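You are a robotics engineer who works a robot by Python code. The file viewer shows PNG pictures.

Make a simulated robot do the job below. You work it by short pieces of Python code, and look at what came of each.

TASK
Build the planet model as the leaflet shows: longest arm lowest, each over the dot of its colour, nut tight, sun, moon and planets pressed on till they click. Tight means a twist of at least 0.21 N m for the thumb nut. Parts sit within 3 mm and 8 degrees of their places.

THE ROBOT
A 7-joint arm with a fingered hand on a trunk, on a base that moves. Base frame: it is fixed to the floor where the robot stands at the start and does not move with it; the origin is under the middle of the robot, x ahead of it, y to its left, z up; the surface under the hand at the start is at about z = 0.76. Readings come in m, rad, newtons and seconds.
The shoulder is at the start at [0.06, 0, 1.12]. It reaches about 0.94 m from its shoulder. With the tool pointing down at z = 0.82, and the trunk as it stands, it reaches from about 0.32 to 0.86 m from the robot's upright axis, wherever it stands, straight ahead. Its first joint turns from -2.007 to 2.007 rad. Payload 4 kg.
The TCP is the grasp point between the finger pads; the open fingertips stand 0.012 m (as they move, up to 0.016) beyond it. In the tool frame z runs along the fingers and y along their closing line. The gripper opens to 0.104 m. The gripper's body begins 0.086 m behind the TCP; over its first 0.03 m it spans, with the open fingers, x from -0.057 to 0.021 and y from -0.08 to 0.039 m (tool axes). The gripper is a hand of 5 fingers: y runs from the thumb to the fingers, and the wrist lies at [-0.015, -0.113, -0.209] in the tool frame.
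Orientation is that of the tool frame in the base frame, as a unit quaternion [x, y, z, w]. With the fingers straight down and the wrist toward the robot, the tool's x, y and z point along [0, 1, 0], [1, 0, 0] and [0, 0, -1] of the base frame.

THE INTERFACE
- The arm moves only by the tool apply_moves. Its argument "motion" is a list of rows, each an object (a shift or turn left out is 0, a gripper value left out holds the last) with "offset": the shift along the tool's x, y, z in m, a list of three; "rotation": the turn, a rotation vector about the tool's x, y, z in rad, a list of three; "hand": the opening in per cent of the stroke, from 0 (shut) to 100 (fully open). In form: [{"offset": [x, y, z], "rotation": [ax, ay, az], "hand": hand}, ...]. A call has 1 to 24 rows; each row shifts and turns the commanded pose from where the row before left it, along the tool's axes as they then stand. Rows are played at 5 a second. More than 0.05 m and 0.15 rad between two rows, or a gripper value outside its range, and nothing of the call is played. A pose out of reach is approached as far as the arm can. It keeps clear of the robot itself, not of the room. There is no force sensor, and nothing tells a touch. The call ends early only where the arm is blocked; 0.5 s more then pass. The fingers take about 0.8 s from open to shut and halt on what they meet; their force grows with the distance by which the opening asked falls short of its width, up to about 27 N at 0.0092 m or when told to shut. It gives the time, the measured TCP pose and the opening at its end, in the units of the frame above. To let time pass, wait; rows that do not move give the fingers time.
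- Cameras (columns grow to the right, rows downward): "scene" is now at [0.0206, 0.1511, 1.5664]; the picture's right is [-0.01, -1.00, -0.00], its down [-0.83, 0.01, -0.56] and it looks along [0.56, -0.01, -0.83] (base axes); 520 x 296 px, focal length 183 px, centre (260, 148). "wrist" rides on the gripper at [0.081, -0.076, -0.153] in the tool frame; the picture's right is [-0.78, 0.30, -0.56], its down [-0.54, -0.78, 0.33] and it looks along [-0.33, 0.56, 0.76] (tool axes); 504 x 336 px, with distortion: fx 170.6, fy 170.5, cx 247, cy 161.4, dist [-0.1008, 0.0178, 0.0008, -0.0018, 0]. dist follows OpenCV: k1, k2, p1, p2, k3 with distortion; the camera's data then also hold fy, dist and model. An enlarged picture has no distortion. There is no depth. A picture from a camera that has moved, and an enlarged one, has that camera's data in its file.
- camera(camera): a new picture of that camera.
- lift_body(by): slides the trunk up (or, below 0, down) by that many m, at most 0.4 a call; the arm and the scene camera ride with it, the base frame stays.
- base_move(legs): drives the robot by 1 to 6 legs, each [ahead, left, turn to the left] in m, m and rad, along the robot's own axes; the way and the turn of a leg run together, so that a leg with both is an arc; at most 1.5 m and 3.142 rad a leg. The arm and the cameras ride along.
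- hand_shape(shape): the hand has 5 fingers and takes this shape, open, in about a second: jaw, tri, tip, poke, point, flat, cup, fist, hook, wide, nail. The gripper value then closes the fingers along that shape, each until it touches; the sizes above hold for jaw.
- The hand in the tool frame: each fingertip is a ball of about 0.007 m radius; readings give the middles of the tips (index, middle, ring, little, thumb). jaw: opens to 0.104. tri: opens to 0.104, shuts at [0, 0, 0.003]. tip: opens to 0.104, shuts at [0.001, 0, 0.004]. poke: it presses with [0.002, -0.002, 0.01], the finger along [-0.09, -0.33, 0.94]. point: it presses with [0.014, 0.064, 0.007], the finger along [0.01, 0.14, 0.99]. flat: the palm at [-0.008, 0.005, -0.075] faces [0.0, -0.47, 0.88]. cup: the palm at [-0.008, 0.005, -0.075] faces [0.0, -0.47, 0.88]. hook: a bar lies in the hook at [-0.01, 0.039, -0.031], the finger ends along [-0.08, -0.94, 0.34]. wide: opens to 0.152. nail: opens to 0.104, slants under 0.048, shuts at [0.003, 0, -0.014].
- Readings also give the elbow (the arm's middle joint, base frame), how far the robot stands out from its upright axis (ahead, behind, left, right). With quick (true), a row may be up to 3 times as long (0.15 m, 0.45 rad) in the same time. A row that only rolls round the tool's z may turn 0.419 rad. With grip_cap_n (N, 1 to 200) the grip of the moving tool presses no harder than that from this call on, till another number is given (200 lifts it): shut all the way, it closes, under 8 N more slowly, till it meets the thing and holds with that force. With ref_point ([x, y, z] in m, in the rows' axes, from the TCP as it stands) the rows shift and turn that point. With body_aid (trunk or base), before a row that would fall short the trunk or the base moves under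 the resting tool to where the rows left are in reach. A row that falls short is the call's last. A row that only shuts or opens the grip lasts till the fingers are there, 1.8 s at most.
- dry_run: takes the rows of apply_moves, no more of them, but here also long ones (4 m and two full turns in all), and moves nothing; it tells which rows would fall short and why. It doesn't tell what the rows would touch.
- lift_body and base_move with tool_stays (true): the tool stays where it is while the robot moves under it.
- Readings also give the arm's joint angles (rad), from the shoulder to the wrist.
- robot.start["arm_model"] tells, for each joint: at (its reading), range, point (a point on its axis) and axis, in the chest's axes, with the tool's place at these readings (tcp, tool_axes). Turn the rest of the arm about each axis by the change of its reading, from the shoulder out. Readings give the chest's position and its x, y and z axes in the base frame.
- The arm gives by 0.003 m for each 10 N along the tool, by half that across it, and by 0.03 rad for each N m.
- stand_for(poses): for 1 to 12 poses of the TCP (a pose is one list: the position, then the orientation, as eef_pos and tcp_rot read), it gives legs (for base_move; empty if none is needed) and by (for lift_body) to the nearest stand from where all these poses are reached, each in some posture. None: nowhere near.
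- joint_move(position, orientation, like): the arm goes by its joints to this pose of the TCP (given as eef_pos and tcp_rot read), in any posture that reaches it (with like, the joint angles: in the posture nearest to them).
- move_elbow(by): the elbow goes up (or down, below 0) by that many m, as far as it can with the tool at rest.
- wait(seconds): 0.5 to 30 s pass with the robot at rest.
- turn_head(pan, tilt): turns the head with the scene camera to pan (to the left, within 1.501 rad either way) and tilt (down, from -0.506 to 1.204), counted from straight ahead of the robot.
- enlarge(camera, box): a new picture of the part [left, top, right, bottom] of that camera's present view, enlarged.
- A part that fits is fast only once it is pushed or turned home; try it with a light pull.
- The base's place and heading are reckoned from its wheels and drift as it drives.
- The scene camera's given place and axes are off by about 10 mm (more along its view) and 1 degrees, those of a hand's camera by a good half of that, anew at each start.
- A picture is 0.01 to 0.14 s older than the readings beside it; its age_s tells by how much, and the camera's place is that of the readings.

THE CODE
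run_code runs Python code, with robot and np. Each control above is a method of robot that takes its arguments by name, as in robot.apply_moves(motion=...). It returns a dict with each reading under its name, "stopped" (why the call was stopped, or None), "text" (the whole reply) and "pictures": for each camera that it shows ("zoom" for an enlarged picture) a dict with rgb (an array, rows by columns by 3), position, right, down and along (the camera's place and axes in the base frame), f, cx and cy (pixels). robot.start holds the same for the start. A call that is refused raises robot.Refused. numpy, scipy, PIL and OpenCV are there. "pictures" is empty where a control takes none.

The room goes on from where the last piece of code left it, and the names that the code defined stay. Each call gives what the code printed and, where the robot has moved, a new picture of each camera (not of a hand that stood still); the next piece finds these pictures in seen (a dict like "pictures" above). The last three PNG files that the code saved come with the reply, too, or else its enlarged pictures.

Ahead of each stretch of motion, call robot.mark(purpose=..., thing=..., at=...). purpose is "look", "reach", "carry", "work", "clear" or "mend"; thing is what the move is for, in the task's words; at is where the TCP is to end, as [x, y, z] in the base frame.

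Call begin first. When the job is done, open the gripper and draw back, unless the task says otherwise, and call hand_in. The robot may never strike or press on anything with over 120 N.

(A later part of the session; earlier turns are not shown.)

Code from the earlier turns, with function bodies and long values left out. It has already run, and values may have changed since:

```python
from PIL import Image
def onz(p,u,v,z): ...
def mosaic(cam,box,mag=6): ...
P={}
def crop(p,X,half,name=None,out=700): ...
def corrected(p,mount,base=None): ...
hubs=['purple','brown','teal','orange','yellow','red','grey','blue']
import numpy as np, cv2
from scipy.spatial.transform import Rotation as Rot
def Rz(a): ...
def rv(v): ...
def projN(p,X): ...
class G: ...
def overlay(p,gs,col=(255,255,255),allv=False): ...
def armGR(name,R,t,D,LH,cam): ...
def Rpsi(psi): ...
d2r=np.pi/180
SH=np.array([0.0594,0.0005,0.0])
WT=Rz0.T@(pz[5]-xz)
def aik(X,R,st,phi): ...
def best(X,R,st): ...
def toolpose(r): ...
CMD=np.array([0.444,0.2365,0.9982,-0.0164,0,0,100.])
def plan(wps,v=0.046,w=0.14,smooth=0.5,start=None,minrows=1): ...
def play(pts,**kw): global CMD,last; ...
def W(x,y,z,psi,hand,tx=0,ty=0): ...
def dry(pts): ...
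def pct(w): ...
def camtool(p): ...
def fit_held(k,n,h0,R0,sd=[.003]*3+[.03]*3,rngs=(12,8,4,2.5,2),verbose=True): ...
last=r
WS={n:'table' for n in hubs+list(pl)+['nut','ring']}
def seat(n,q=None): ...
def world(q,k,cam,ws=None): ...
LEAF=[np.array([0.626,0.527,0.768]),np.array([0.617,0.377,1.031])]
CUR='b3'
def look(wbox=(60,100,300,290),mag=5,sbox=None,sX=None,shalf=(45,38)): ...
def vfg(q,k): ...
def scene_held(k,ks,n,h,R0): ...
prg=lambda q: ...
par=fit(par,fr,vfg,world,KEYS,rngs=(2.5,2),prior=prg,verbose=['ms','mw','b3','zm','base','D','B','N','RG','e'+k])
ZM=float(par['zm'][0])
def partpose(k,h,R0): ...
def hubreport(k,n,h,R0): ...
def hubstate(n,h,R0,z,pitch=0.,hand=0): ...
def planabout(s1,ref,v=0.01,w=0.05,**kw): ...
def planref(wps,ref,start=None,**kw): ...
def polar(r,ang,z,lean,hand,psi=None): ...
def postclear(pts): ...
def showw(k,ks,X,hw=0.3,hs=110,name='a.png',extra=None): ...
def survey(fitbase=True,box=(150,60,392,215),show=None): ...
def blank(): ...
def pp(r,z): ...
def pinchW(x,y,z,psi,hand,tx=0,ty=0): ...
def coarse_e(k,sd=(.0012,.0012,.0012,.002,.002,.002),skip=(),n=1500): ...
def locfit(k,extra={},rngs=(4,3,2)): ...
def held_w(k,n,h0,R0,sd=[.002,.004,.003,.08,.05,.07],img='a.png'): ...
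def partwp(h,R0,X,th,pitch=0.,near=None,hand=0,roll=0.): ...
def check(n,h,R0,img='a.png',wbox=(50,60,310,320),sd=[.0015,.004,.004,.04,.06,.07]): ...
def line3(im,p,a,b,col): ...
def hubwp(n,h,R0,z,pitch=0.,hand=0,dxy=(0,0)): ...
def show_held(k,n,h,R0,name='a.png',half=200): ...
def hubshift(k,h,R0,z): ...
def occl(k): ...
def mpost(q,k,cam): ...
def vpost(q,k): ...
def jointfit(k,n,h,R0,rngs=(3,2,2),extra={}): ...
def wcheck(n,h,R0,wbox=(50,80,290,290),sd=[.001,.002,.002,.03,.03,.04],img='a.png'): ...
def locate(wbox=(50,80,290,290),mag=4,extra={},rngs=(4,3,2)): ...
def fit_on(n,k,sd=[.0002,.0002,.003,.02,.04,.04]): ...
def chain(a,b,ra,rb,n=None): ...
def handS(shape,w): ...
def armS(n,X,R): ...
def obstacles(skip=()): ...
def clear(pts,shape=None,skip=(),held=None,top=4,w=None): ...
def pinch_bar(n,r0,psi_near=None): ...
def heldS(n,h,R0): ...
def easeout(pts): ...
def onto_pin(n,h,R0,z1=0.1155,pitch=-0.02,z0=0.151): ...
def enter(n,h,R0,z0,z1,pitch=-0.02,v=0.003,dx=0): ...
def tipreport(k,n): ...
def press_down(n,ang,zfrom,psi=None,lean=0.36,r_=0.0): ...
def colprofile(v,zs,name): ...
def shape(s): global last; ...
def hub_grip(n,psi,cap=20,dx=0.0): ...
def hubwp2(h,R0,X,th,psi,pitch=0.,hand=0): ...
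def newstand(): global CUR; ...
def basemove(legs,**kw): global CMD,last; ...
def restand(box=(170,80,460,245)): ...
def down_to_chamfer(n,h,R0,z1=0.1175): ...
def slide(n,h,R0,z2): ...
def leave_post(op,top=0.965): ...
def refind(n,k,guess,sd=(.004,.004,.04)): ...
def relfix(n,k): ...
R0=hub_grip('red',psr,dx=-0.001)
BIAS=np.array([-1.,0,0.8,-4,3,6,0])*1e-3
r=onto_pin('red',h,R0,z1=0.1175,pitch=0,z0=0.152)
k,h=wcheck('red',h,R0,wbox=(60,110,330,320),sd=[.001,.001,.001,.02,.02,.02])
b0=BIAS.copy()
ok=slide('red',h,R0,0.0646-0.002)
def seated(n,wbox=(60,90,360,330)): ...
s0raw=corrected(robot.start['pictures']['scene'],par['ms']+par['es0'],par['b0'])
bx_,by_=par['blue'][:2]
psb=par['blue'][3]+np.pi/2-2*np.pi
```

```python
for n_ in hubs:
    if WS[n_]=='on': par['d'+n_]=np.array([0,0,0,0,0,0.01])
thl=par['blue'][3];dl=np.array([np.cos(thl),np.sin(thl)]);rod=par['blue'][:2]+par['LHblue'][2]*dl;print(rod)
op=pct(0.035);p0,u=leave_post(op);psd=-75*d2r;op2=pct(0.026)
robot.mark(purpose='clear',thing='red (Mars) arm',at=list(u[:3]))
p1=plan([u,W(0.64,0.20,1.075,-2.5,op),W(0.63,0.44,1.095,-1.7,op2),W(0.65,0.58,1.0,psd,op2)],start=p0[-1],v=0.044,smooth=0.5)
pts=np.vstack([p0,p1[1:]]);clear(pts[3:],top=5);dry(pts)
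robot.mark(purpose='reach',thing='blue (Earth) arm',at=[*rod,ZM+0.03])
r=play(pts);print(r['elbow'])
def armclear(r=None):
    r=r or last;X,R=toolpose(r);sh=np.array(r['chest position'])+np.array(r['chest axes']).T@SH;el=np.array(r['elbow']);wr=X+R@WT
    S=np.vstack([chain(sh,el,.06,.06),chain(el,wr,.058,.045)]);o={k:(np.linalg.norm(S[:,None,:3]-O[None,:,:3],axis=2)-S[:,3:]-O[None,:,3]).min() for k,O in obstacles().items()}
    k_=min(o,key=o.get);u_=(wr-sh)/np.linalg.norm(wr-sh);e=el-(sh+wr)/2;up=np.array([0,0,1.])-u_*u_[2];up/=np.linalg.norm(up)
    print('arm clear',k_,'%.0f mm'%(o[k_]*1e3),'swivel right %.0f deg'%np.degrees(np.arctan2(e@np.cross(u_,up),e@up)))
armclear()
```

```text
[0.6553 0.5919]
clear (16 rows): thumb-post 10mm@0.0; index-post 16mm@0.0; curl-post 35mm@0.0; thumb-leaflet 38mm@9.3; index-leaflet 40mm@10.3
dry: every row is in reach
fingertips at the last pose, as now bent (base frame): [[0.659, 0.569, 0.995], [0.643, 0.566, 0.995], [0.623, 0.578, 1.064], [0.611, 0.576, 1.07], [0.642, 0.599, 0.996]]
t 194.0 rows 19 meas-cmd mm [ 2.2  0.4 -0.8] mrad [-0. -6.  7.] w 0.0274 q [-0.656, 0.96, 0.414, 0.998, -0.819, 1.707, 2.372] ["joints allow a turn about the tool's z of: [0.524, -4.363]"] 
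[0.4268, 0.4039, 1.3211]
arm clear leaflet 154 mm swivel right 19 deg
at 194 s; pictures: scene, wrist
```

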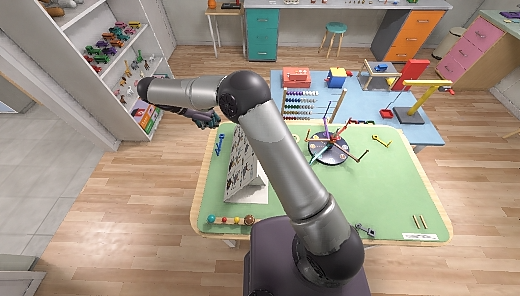

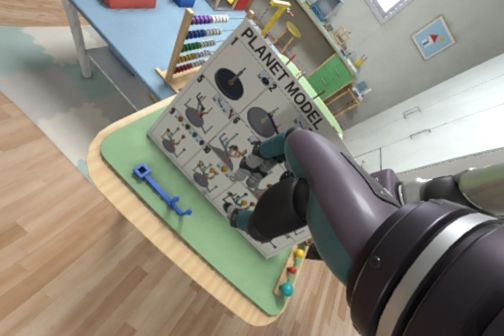

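```python
k,_=look(wbox=(100,10,340,310),mag=4);locfit(k);relfix('blue',k);print(par['blue'])
v=vfg(par,k);c4=np.array([[0.8256+0.002,0.3721-0.008,1.0325],[0.4035+0.002,0.396-0.007,1.032],[0.4126+0.002,0.5469-0.007,0.7698],[0.8365,0.516,0.7698]])
Hh=cv2.getPerspectiveTransform(np.float32(projN(v,c4)),np.float32([[0,0],[1260,0],[1260,900],[0,900]]))
Image.fromarray(np.clip(cv2.warpPerspective(v['rgb'],Hh,(1260,900))*1.4,0,255).astype(np.uint8)).save('b.png')
thl=par['blue'][3];dl=np.array([np.cos(thl),np.sin(thl)]);rod=par['blue'][:2]+par['LHblue'][2]*dl
g=rod+(Rpsi(psd)@[0,-0.001,0])[:2]
pts=plan([W(g[0],g[1],ZM+0.095,psd,op2)],v=0.04);clear(pts);r=play(pts);armclear()
k,_=look(wbox=(100,100,330,300),mag=4);refind('blue',k,par['blue'][[0,1,3]],sd=(.002,.002,.01));relfix('blue',k);showw(k,None,[*(rod-0.05*dl),ZM+0.02],hw=0.5)
```

```text
BIAS mm [4.7 6.5 1.1] mrad [-3.4 -5.   8. ]
[0.7769 0.5821 0.7666 3.0619 0.     0.    ]
clear (5 rows): index-blue 26mm@5.0; thumb-blue 27mm@5.0; curl-blue 67mm@5.0; index-leaflet 68mm@5.0
t 196.3 rows 5 meas-cmd mm [ 1.   1.2 -0.5] mrad [-7. -1. 10.] w 0.0274 q [-0.682, 1.182, 0.367, 0.998, -0.845, 1.508, 2.484] ["joints allow a turn about the tool's z of: [0.873, -6.283]"] 
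arm clear leaflet 112 mm swivel right 21 deg
n {'w56': 195} med|r| 0.41
  blue [0.7749 0.5773 0.7661 3.0575 0.     0.    ] sd [0.     0.0001 0.0011]
BIAS mm [1.3 1.9 0.3] mrad [-6.8 -2.6  8.8]
at 196 s; pictures: scene, wrist, b.png, a.png
```

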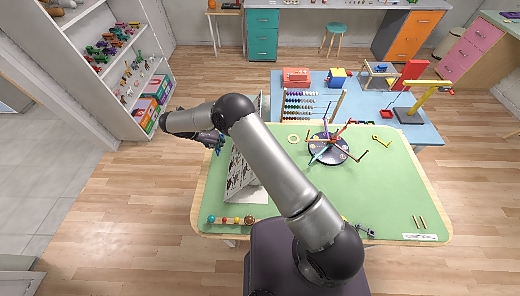

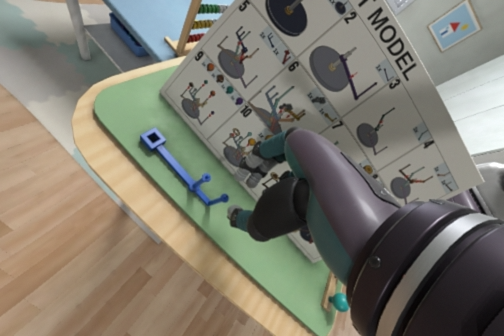

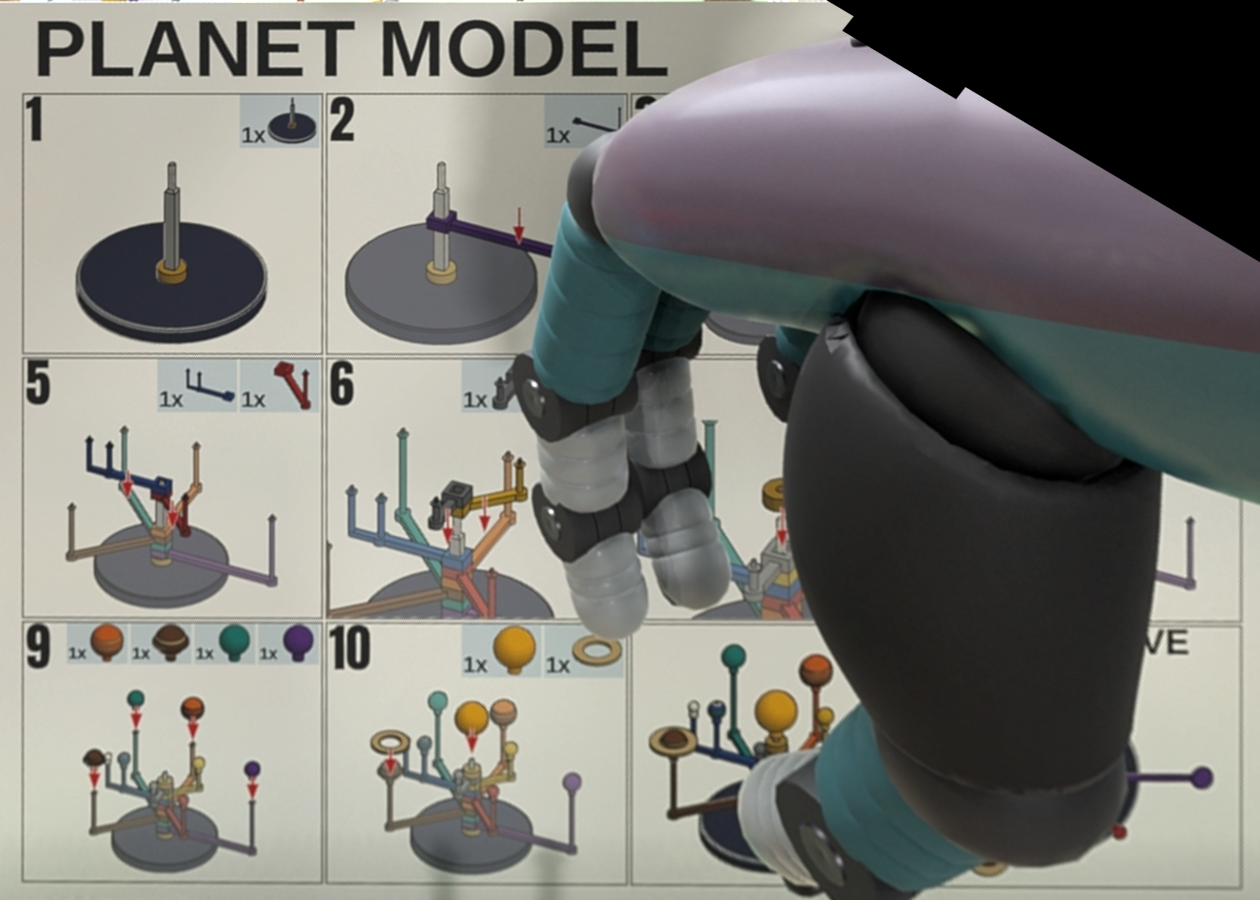

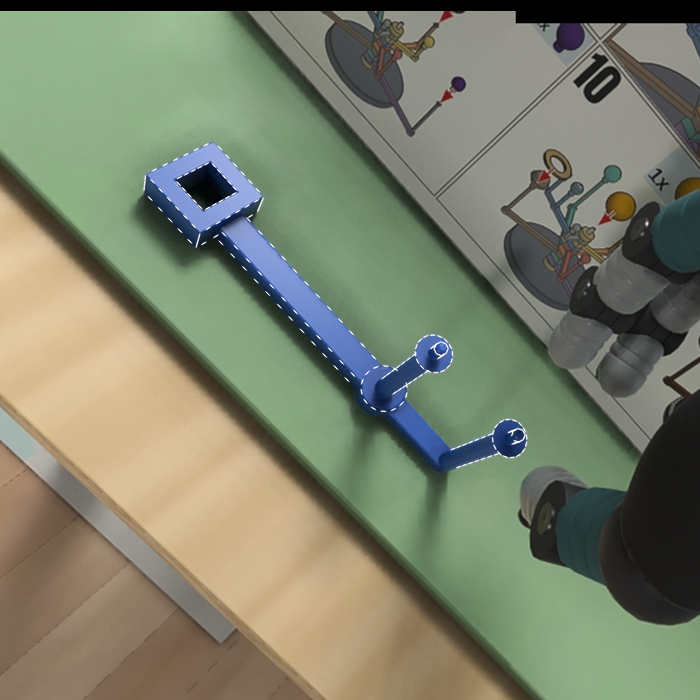

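```python
thl=par['blue'][3];dl=np.array([np.cos(thl),np.sin(thl)]);rod=par['blue'][:2]+par['LHblue'][2]*dl
g=rod+(Rpsi(psd)@[0,-0.001,0])[:2]
pts=plan([W(g[0],g[1],ZM+0.08,psd,op2),W(g[0],g[1],ZM+0.028,psd,op2)],v=0.02);clear(pts)
c=pts[-1].copy();c[6]=0
r=play(np.vstack([pts,c]),grip_cap_n=4);print(r['fingertips']);armclear()
k,_=look(wbox=(100,100,330,300),mag=4);refind('blue',k,par['blue'][[0,1,3]],sd=(.002,.002,.02));showw(k,None,[*(rod-0.05*dl),ZM+0.02],hw=0.6)
```

```text
clear (5 rows): thumb-blue 7mm@2.7; index-blue 8mm@2.7; curl-blue 15mm@5.0; index-leaflet 32mm@5.0
t 199.4 rows 6 meas-cmd mm [0.6 1.2 2.8] mrad [2. 0. 3.] w 0.0 q [-0.698, 1.311, 0.354, 0.939, -0.88, 1.443, 2.517] ["joints allow a turn about the tool's z of: [0.873, -6.283]"] 
[[0.0093, 0.0054, 0.0031], [-0.0084, 0.0007, 0.0041], [-0.0249, -0.0071, -0.0594], [-0.036, -0.0073, -0.0654], [0.0003, -0.0091, 0.0031]]
arm clear leaflet 88 mm swivel right 20 deg
n {'w57': 148} med|r| 0.54
  blue [0.7758 0.5763 0.7661 3.057  0.     0.    ] sd [0.0001 0.0001 0.0016]
at 201 s; pictures: scene, wrist, a.png
```

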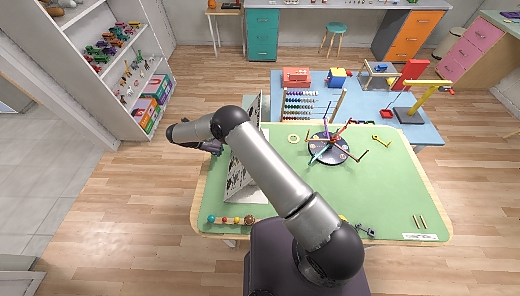

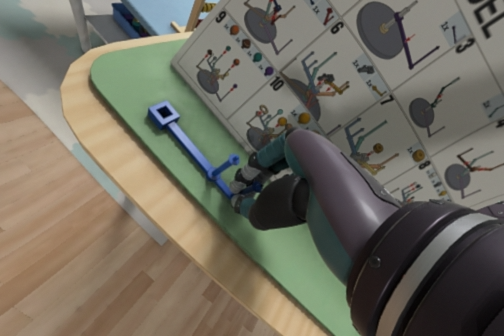

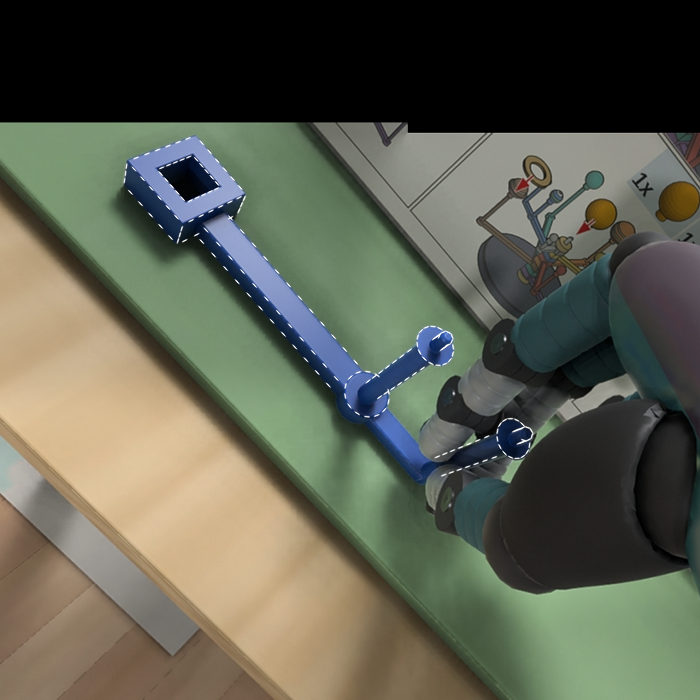

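```python
robot.mark(purpose='carry',thing='blue (Earth) arm',at=[*(rod+0.15*dl),ZM+0.03])
s=CMD.copy();s[:2]+=0.15*dl
r=play(plan([s],v=0.022,smooth=0.7));print(r['fingertips']);armclear()
par['blue'][:2]+=0.15*dl
k,_=look(wbox=(100,100,330,300),mag=4);refind('blue',k,par['blue'][[0,1,3]],sd=(.003,.004,.04));relfix('blue',k)
bx_,by_=par['blue'][:2];psb=par['blue'][3]+np.pi/2-2*np.pi
o=CMD.copy();o[6]=pct(0.024);u=o.copy();u[2]=ZM+0.092
robot.mark(purpose='reach',thing='blue (Earth) arm',at=[bx_,by_,ZM+0.014])
pts=np.vstack([CMD,o,plan([u,W(bx_-0.01,by_,ZM+0.092,psb,op),W(bx_,by_,ZM+0.04,psb,op)],start=o,v=0.03,smooth=0.4)[1:]]);pts=easeout(pts);clear(pts[2:]);dry(pts)
showw(k,None,[*(par['blue'][:2]+0.07*dl),ZM+0.02],hw=0.6)
```

```text
t 203.9 rows 9 meas-cmd mm [-1.9  1.   0.5] mrad [2. 0. 3.] w 0.0 q [-0.827, 1.162, 0.415, 1.342, -0.826, 1.363, 2.864] ["joints allow a turn about the tool's z of: [1.396, -6.283]"] 
[[0.0079, 0.0013, 0.0028], [-0.0094, 0.0002, 0.0017], [-0.0251, -0.0049, -0.0627], [-0.0355, -0.0066, -0.0673], [0.0011, -0.0044, 0.0011]]
arm clear leaflet 122 mm swivel right 22 deg
n {'w58': 137} med|r| 0.68
  blue [0.6236 0.5855 0.7661 3.0593 0.     0.    ] sd [0.0001 0.0001 0.0017]
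BIAS mm [-1.   2.6  0.6] mrad [-2.5 -2.8  3.4]
clear (9 rows): index-blue 2mm@0.7; thumb-blue 12mm@0.3; curl-blue 24mm@0.0; index-leaflet 31mm@9.0
dry: every row is in reach
fingertips at the last pose, as now bent (base frame): [[0.632, 0.581, 0.803], [0.615, 0.584, 0.804], [0.6, 0.59, 0.868], [0.589, 0.593, 0.873], [0.626, 0.588, 0.805]]
at 207 s; pictures: scene, wrist, a.png
```

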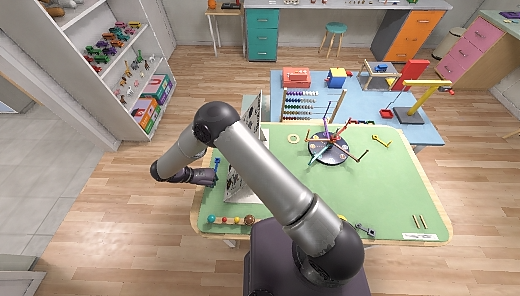

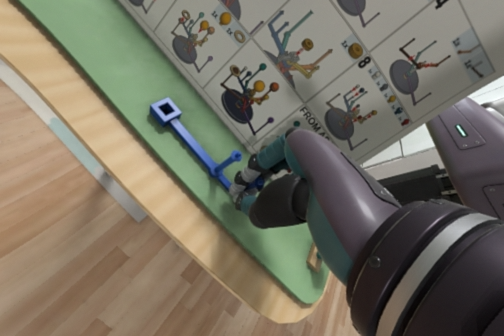

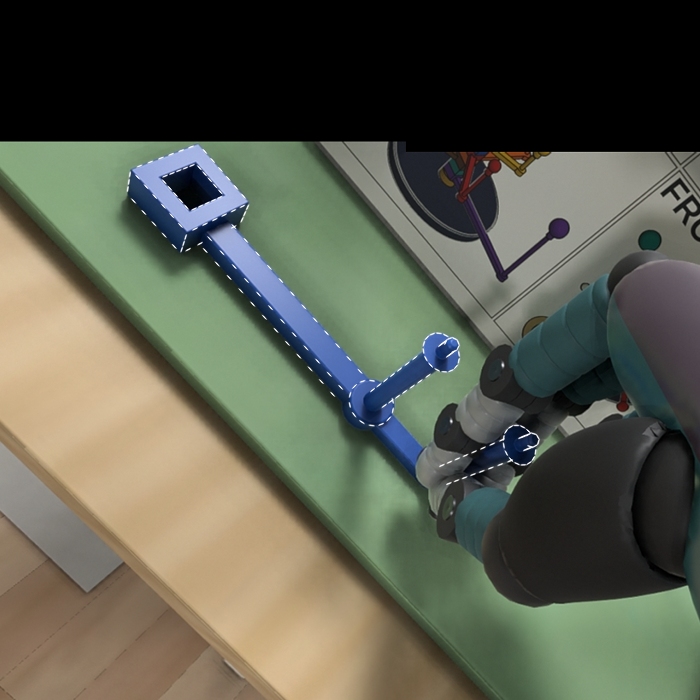

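```python
import inspect
names=['W','plan','planref','play','dry','clear','armclear','leave_post','hub_grip','hubwp','hubwp2','statefor','onto_pin','down_to_chamfer','slide','seated','press_down','wcheck','held_w','hubreport','look','locfit','locate','setbias','true_tool','refind','relfix','fit_on','survey','showw','mosaic','shape','polar','basemove','restand','best','pct','blank']
names=['W','plan','planref','play','dry','clear','armclear','leave_post','hub_grip','hubwp','hubwp2','statefor']
names=['onto_pin','down_to_chamfer','slide','seated','press_down','heldS','ballG','nutG','ringG','world','seat']
np.set_printoptions(precision=4,suppress=True,linewidth=150)
print(np.array(pts)); print(bx_,by_,psb,par['blue'])
```

```text
[[ 0.5023  0.5993  0.7938 -1.3021  0.0026 -0.0088  0.    ]
 [ 0.5023  0.5993  0.7938 -1.3021  0.0026 -0.0088 23.0769]
 [ 0.5023  0.5993  0.8105 -1.3021  0.0026 -0.0088 23.0769]
 [ 0.5025  0.5993  0.8379 -1.3029  0.0026 -0.0088 23.0996]
 [ 0.5127  0.5978  0.8564 -1.3343  0.0026 -0.0083 24.0567]
 [ 0.539   0.5939  0.8579 -1.4155  0.0027 -0.007  26.536 ]
 [ 0.5669  0.5898  0.8577 -1.5016  0.0027 -0.0057 29.1627]
 [ 0.5946  0.5858  0.8573 -1.587   0.0028 -0.0043 31.7677]
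 [ 0.615   0.583   0.8473 -1.6439  0.0028 -0.0034 33.5028]
 [ 0.6215  0.5828  0.8217 -1.6488  0.0028 -0.0034 33.6536]
 [ 0.6237  0.5828  0.8103 -1.6488  0.0028 -0.0034 33.6538]
 [ 0.6246  0.5828  0.8055 -1.6488  0.0028 -0.0034 33.6538]]
0.6235851321240438 0.5854542324240527 -1.6513862888088369 [0.6236 0.5855 0.7661 3.061  0.     0.    ]
at 207 s; pictures: none, as the robot has not moved
```

```python
op=pct(0.035)
o=CMD.copy();o[6]=op
u=o.copy();u[2]=ZM+0.095-BIAS[2]
p1=plan([u,W(bx_,by_,ZM+0.095,psb,op),W(bx_,by_,ZM+0.04,psb,op)],start=o,v=0.04,smooth=0.4)
pts=np.vstack([CMD,p1])
print(pts);clear(pts,top=6);dry(pts);print(WS)
```

```text
[[ 0.5023  0.5993  0.7938 -1.3021  0.0026 -0.0088  0.    ]
 [ 0.5023  0.5993  0.7938 -1.3021  0.0026 -0.0088 33.6538]
 [ 0.5023  0.5993  0.8182 -1.3022  0.0026 -0.0088 33.6538]
 [ 0.507   0.5987  0.8522 -1.3156  0.0026 -0.0086 33.6538]
 [ 0.5385  0.5944  0.8604 -1.4049  0.0027 -0.0072 33.6538]
 [ 0.5773  0.5892  0.8605 -1.5148  0.0027 -0.0055 33.6538]
 [ 0.6138  0.5843  0.8572 -1.618   0.0028 -0.0039 33.6538]
 [ 0.6245  0.5828  0.8294 -1.6484  0.0028 -0.0034 33.6538]
 [ 0.6246  0.5828  0.8055 -1.6488  0.0028 -0.0034 33.6538]]
clear (8 rows): index-blue -3mm@0.0; thumb-blue 2mm@0.0; curl-blue 14mm@0.0; index-leaflet 31mm@8.0; palm-blue 40mm@0.0; curl-leaflet 41mm@0.0
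dry: every row is in reach
fingertips at the last pose, as now bent (base frame): [[0.632, 0.581, 0.803], [0.616, 0.584, 0.804], [0.6, 0.59, 0.868], [0.589, 0.593, 0.873], [0.626, 0.587, 0.805]]
{'purple': 'on', 'brown': 'on', 'teal': 'on', 'orange': 'on', 'yellow': 'table', 'red': 'on', 'grey': 'table', 'blue': 'table', 'Uranus': 'table', 'Mars': 'table', 'Venus': 'table', 'Saturn': 'table', 'Mercury': 'table', 'Neptune': 'table', 'Earth': 'table', 'Jupiter': 'table', 'moon': 'table', 'sun': 'table', 'nut': 'table', 'ring': 'table'}
at 209 s; pictures: scene, wrist
```

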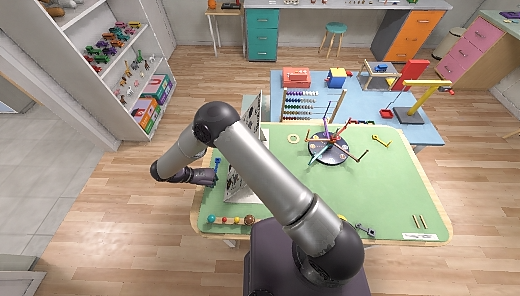

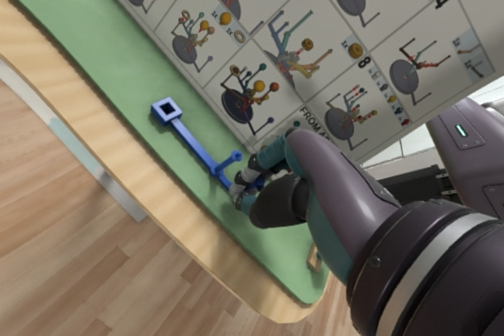

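```python
robot.mark(purpose='reach',thing='blue arm',at=[bx_,by_,ZM+0.0137])
play(pts);armclear()
k,_=look(wbox=(120,110,330,300),mag=5)
b=par['blue'].copy()
refind('blue',k,(b[0],b[1],b[3]));relfix('blue',k);print(par['blue'],par['blue']-b)
showw(k,None,par['blue'][:3]+[-0.03,0,0.01],hw=0.45)
```

```text
t 212.5 rows 8 meas-cmd mm [-2.1  1.   1.4] mrad [-6. -5.  1.] w 0.0354 q [-0.698, 1.316, 0.356, 0.887, -0.691, 1.585, 2.752] ["joints allow a turn about the tool's z of: [0.524, -6.283]"] 
arm clear leaflet 85 mm swivel right 21 deg
n {'w59': 29} med|r| 0.34
  blue [0.634  0.5731 0.7661 2.9883 0.     0.    ] sd [0.0003 0.0001 0.0032]
BIAS mm [-1.6  1.3  1.9] mrad [-7.5 -6.   2.6]
[0.6339 0.573  0.7661 2.9878 0.     0.    ] [ 0.0104 -0.0124  0.     -0.0732  0.      0.    ]
at 216 s; pictures: scene, wrist, a.png
```

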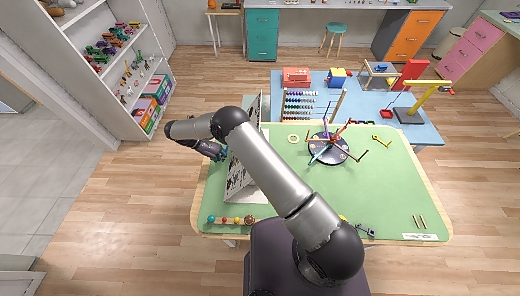

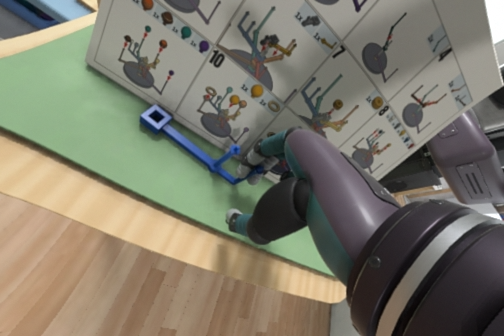

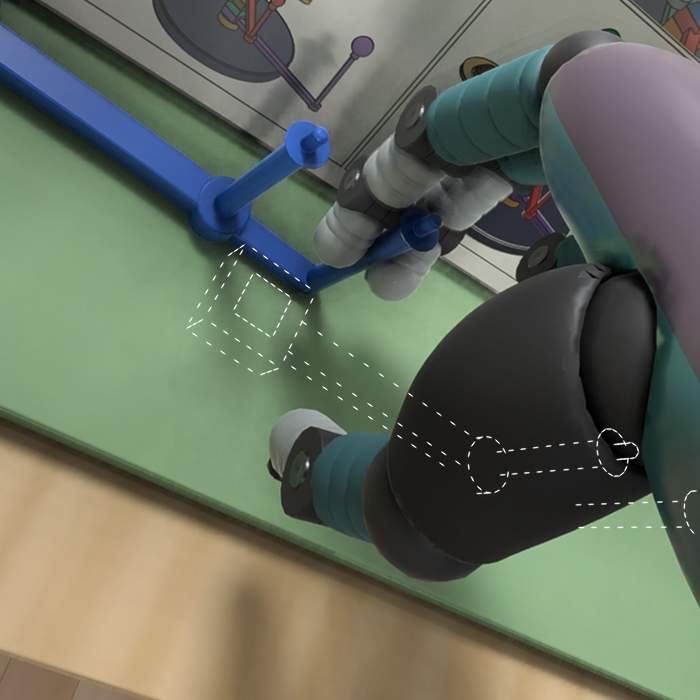

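```python
par['blue']=b.copy()
m1=mosaic('wrist',(125,85,320,250),6)
Image.fromarray(m1['rgb']).save('a.png')
m2=mosaic('scene',(180,120,260,200),6)
Image.fromarray(m2['rgb']).save('b.png')
print(last['fingertips'],last['eef_pos'],m1['rgb'].shape)
```

```text
[[0.0087, 0.0243, 0.0038], [-0.0077, 0.0238, 0.0032], [-0.0243, -0.0066, -0.0546], [-0.0362, -0.008, -0.0619], [0.0007, -0.0263, 0.003]] [0.6225, 0.5838, 0.8069] (1071, 1265, 3)
at 224 s; pictures: a.png, b.png
```

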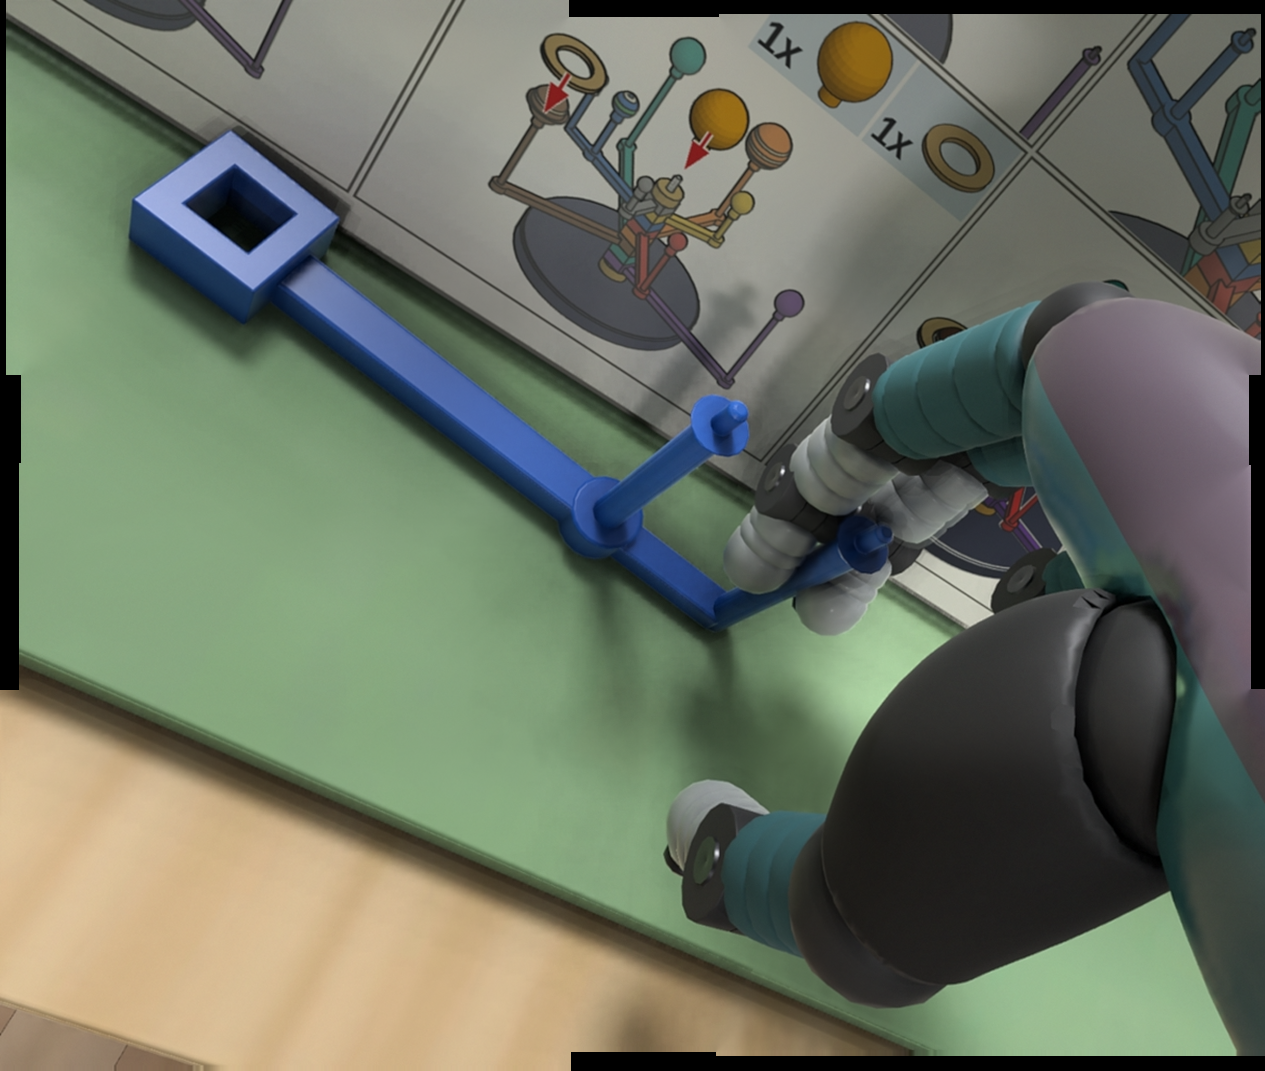

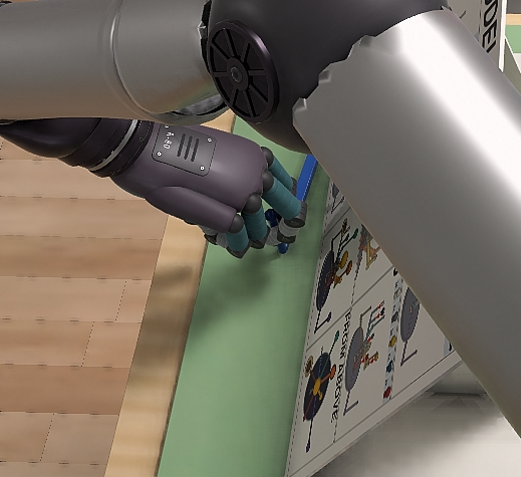

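```python
from scipy.optimize import least_squares
k,_=look(wbox=(60,40,320,250),mag=5)
par['e'+k]=np.zeros(6)
a_=0.012;hh_=0.0127
X3=np.array([[a_,a_,hh_],[a_,-a_,hh_],[-a_,-a_,hh_],[-a_,a_,hh_],[.0877,0,.0551],[.122,0,.0551],[.0877,0,.061],[.122,0,.061]])
U=np.array([[338,210],[247,288],[133,203],[233,131],[720,425],[862,545],[735,412],[881,535]],float)
v1=camtool(m1)
def res(h): return (projN(v1,X3@rv(h[3:]).T@np.eye(3)+h[:3])-U).ravel()
R0b=Rpsi(CMD[3]).T@Rz(3.0)
s=least_squares(lambda h:(projN(v1,X3@(rv(h[3:])@R0b).T+h[:3])-U).ravel(),[0.12,0.02,0.04,0,0,0]);print(s.x,np.round(s.fun,1))
WS['blue']='hand';P[k]['ws']=dict(WS)
hB=fit_held(k,'blue',s.x,R0b,rngs=(4,2.5,2),sd=[.003]*3+[.1]*3)
X,R=partpose(k,hB,R0b);print('hub',X,'over mat',X[2]-ZM,'euler',Rot.from_matrix(R).as_euler('ZYX'));print('rod foot',X+R@[.122,0,0],'tool coords foot/flange',hB[:3]+rv(hB[3:])@R0b@[.122,0,0],hB[:3]+rv(hB[3:])@R0b@[.122,0,.055])
v=vfg(par,k)
Image.fromarray(overlay(v,world(par,k,v['position'])+[armGR('blue',R,X,par['D'],par['LHblue'],v['position'])])).save('a.png')
print(LEAF)
```

```text
[ 0.1187  0.0431  0.0411 -0.023  -0.0128  0.0596] [ 2.2  5.5  5.8  3.3 -2.1 -3.9 -3.2 -3.5 -2.7 -0.4  0.5 -0.3 -1.1 -0.6  1.   0.3]
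n {'w60': 153} med|r| 0.48
  h [ 0.1186  0.0422  0.0407 -0.012  -0.0031  0.0563] sd [0.0001 0.0001 0.0002 0.0038 0.003  0.002 ]
hub [0.7377 0.5319 0.7668] over mat 0.0007825785098006799 euler [ 2.9363 -0.0004  0.0146]
rod foot [0.6183 0.5568 0.7669] tool coords foot/flange [-0.0025  0.0276  0.0404] [-0.0023  0.027  -0.0146]
[array([0.626, 0.527, 0.768]), array([0.617, 0.377, 1.031])]
at 230 s; pictures: a.png
```

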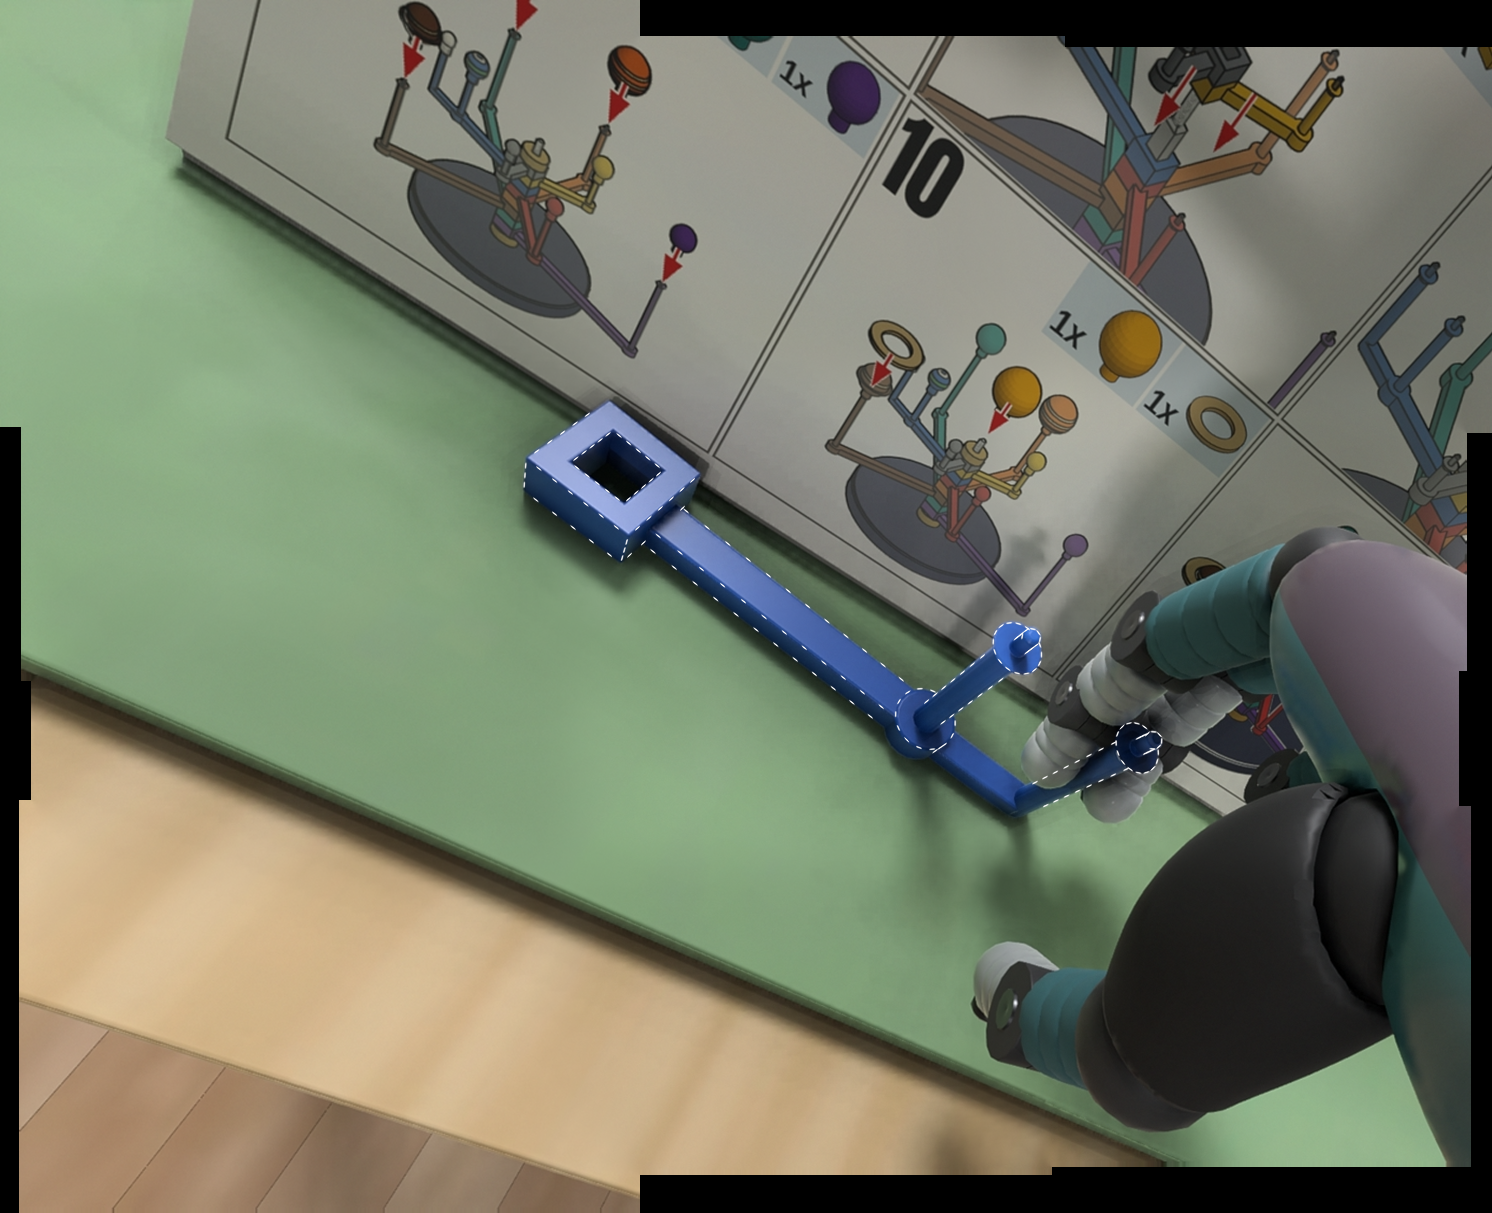

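```python
for kk in P:
    if kk[0]=='w' and 'r' in P[kk] and P[kk]['r'].get('shape')=='tri':
        t=P[kk]['tips'];print(kk,P[kk]['r']['time'],P[kk]['r']['gripper_width'],t[0],t[1],t[4],'%.1f'%((t[0]-t[1])[0]*1e3))
v=camtool(P[k])
q=crop(v,np.array([0,0.02,-0.005]),170,out=900)
g=G(np.eye(3),np.zeros(3),q['position'])
for t in last['fingertips']: g.sph(t,0.007,16,1)
Image.fromarray(np.hstack([q['rgb'],overlay(q,[g])])).save('a.png')
Image.fromarray(mosaic('scene',(200,135,235,170),6)['rgb']).resize((1560,888),Image.BICUBIC).save('b.png')
```

```text
w42 133.5 0.0361 [0.0081 0.025  0.0042] [-0.0086  0.025   0.0038] [ 0.0006 -0.0254  0.0032] 16.7
w43 135.6 0.0187 [0.0087 0.0143 0.0038] [-0.0093  0.0148  0.0039] [-0.0006 -0.0208  0.0034] 18.0
w44 137.0 0.0187 [0.0087 0.0143 0.0038] [-0.0095  0.015   0.0032] [ 0.0002 -0.0181  0.0026] 18.2
w46 144.6 0.0178 [0.0087 0.0143 0.0038] [-0.0082  0.0148  0.0044] [ 0.0003 -0.0179  0.0022] 16.9
w47 146.8 0.0179 [0.0085 0.015  0.0039] [-0.0095  0.0146  0.0025] [ 0.001  -0.0185  0.0025] 18.0
w48 151.1 0.0181 [0.0085 0.015  0.0039] [-0.0095  0.0146  0.0025] [ 0.0001 -0.0181  0.0031] 18.0
w49 158.8 0.0181 [0.0085 0.015  0.0039] [-0.0095  0.0146  0.0025] [ 0.0001 -0.0181  0.0031] 18.0
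w50 169.0 0.0354 [0.0079 0.0241 0.0046] [-0.009   0.0239  0.0043] [-0.0001 -0.0264  0.0024] 16.9
w51 170.6 0.0354 [0.0079 0.0241 0.0046] [-0.009   0.0239  0.0043] [-0.0001 -0.0264  0.0024] 16.9
w52 178.3 0.0155 [0.0084 0.0139 0.0046] [-0.0087  0.0131  0.0035] [-0.0004 -0.0192  0.0028] 17.1
w53 180.8 0.0154 [0.0084 0.0139 0.0046] [-0.0087  0.0131  0.0035] [-0.0006 -0.0197  0.004 ] 17.1
w54 188.8 0.0161 [0.0084 0.0139 0.0046] [-0.0087  0.0131  0.0035] [-0.0004 -0.019   0.0029] 17.1
w55 194.0 0.0274 [0.0094 0.0201 0.0037] [-0.009   0.0217  0.004 ] [-0.0007 -0.0212  0.0032] 18.4
w56 196.3 0.0274 [0.0094 0.0201 0.0037] [-0.009   0.0217  0.004 ] [-0.0007 -0.0212  0.0032] 18.4
w57 199.4 0.0 [0.0093 0.0054 0.0031] [-0.0084  0.0007  0.0041] [ 0.0003 -0.0091  0.0031] 17.7
w58 203.9 0.0 [0.0079 0.0013 0.0028] [-0.0094  0.0002  0.0017] [ 0.0011 -0.0044  0.0011] 17.3
w59 212.5 0.0354 [0.0087 0.0243 0.0038] [-0.0077  0.0238  0.0032] [ 0.0007 -0.0263  0.003 ] 16.4
w60 212.5 0.0354 [0.0087 0.0243 0.0038] [-0.0077  0.0238  0.0032] [ 0.0007 -0.0263  0.003 ] 16.4
at 233 s; pictures: a.png, b.png
```

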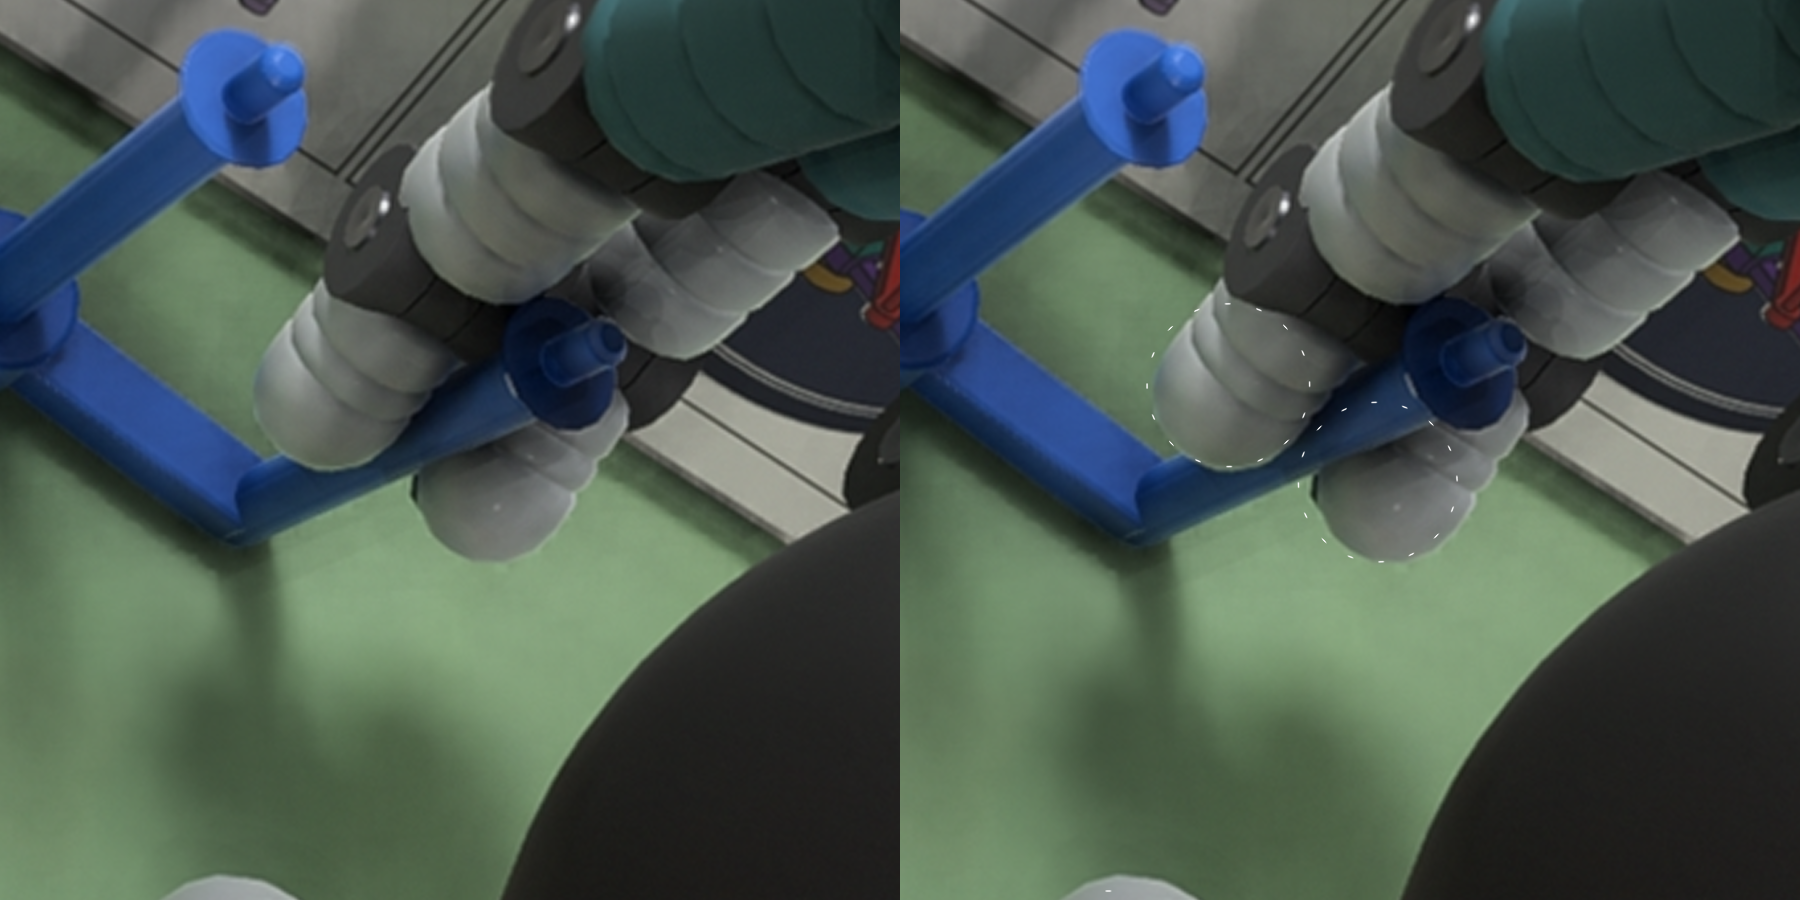

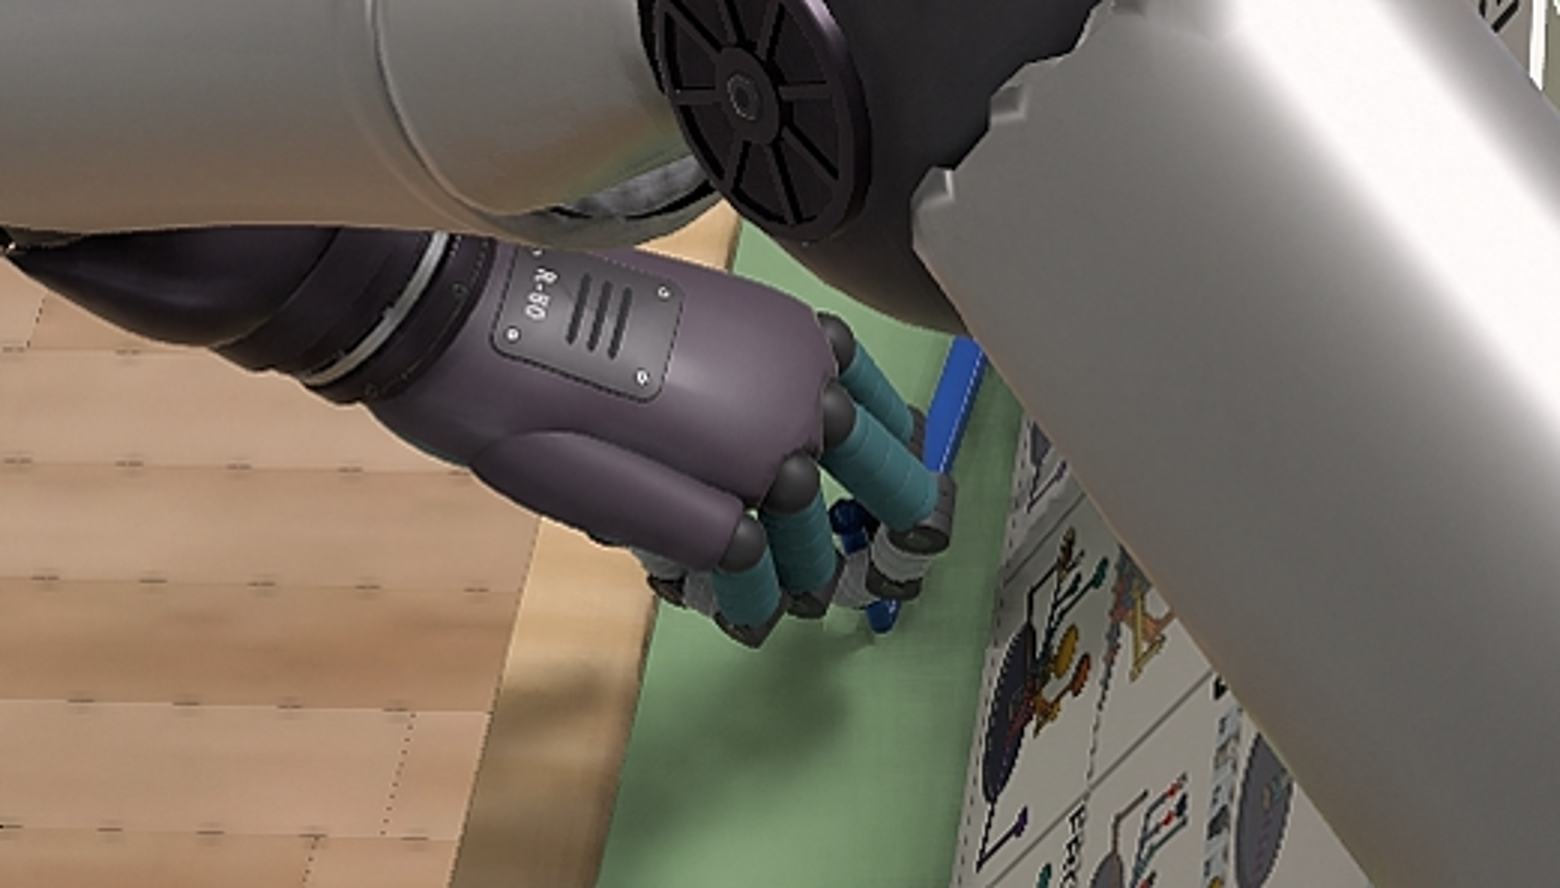

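```python
rod=np.array([-0.0023,0.027,0.0])
op=CMD[6];z0_=CMD[2]+BIAS[2]
pts=planref([W(0.583,0.598,z0_+0.010,-1.56,op),W(0.53,0.604,z0_+0.010,-1.45,op),W(0.492,0.604,z0_+0.004,-1.43,op)],rod,v=0.02,smooth=0.6)
print(pts);clear(pts);dry(pts)
for y_,ps in((0.578,-1.8),(0.61,-1.53)):
    print(best(np.array([0.612,y_,ZM+0.0137]),Rpsi(ps),CUR if False else (0.138,0.229,-0.016)) if False else '')
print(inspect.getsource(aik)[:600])
```

```text
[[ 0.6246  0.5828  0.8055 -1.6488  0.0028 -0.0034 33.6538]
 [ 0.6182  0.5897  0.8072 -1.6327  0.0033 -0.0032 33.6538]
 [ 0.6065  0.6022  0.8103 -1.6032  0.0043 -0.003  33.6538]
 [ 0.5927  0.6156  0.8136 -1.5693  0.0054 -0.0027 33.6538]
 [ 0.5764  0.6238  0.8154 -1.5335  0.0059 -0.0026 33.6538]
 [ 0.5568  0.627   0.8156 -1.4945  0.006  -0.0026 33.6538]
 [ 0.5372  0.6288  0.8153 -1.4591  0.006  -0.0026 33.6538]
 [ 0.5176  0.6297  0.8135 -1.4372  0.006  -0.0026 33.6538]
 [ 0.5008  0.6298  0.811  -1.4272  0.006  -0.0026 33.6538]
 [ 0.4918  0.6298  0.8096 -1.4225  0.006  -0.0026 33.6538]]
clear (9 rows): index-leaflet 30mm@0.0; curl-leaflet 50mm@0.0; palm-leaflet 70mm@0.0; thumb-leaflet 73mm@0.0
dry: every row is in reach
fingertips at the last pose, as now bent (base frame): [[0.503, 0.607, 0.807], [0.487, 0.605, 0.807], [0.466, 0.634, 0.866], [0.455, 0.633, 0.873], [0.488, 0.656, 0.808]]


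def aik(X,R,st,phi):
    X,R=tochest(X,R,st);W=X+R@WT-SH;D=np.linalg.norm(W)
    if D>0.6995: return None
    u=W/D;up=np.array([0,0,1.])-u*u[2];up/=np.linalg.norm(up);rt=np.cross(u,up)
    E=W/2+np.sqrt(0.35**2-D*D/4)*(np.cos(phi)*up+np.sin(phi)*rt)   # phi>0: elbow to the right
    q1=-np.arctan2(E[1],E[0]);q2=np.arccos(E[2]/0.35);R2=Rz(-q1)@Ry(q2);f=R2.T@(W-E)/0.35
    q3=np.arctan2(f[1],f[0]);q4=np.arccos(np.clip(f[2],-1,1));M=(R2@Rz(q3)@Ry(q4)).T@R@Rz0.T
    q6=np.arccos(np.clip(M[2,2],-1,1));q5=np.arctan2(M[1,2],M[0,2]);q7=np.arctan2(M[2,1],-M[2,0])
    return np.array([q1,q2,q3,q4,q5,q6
at 235 s; pictures: scene, wrist
```

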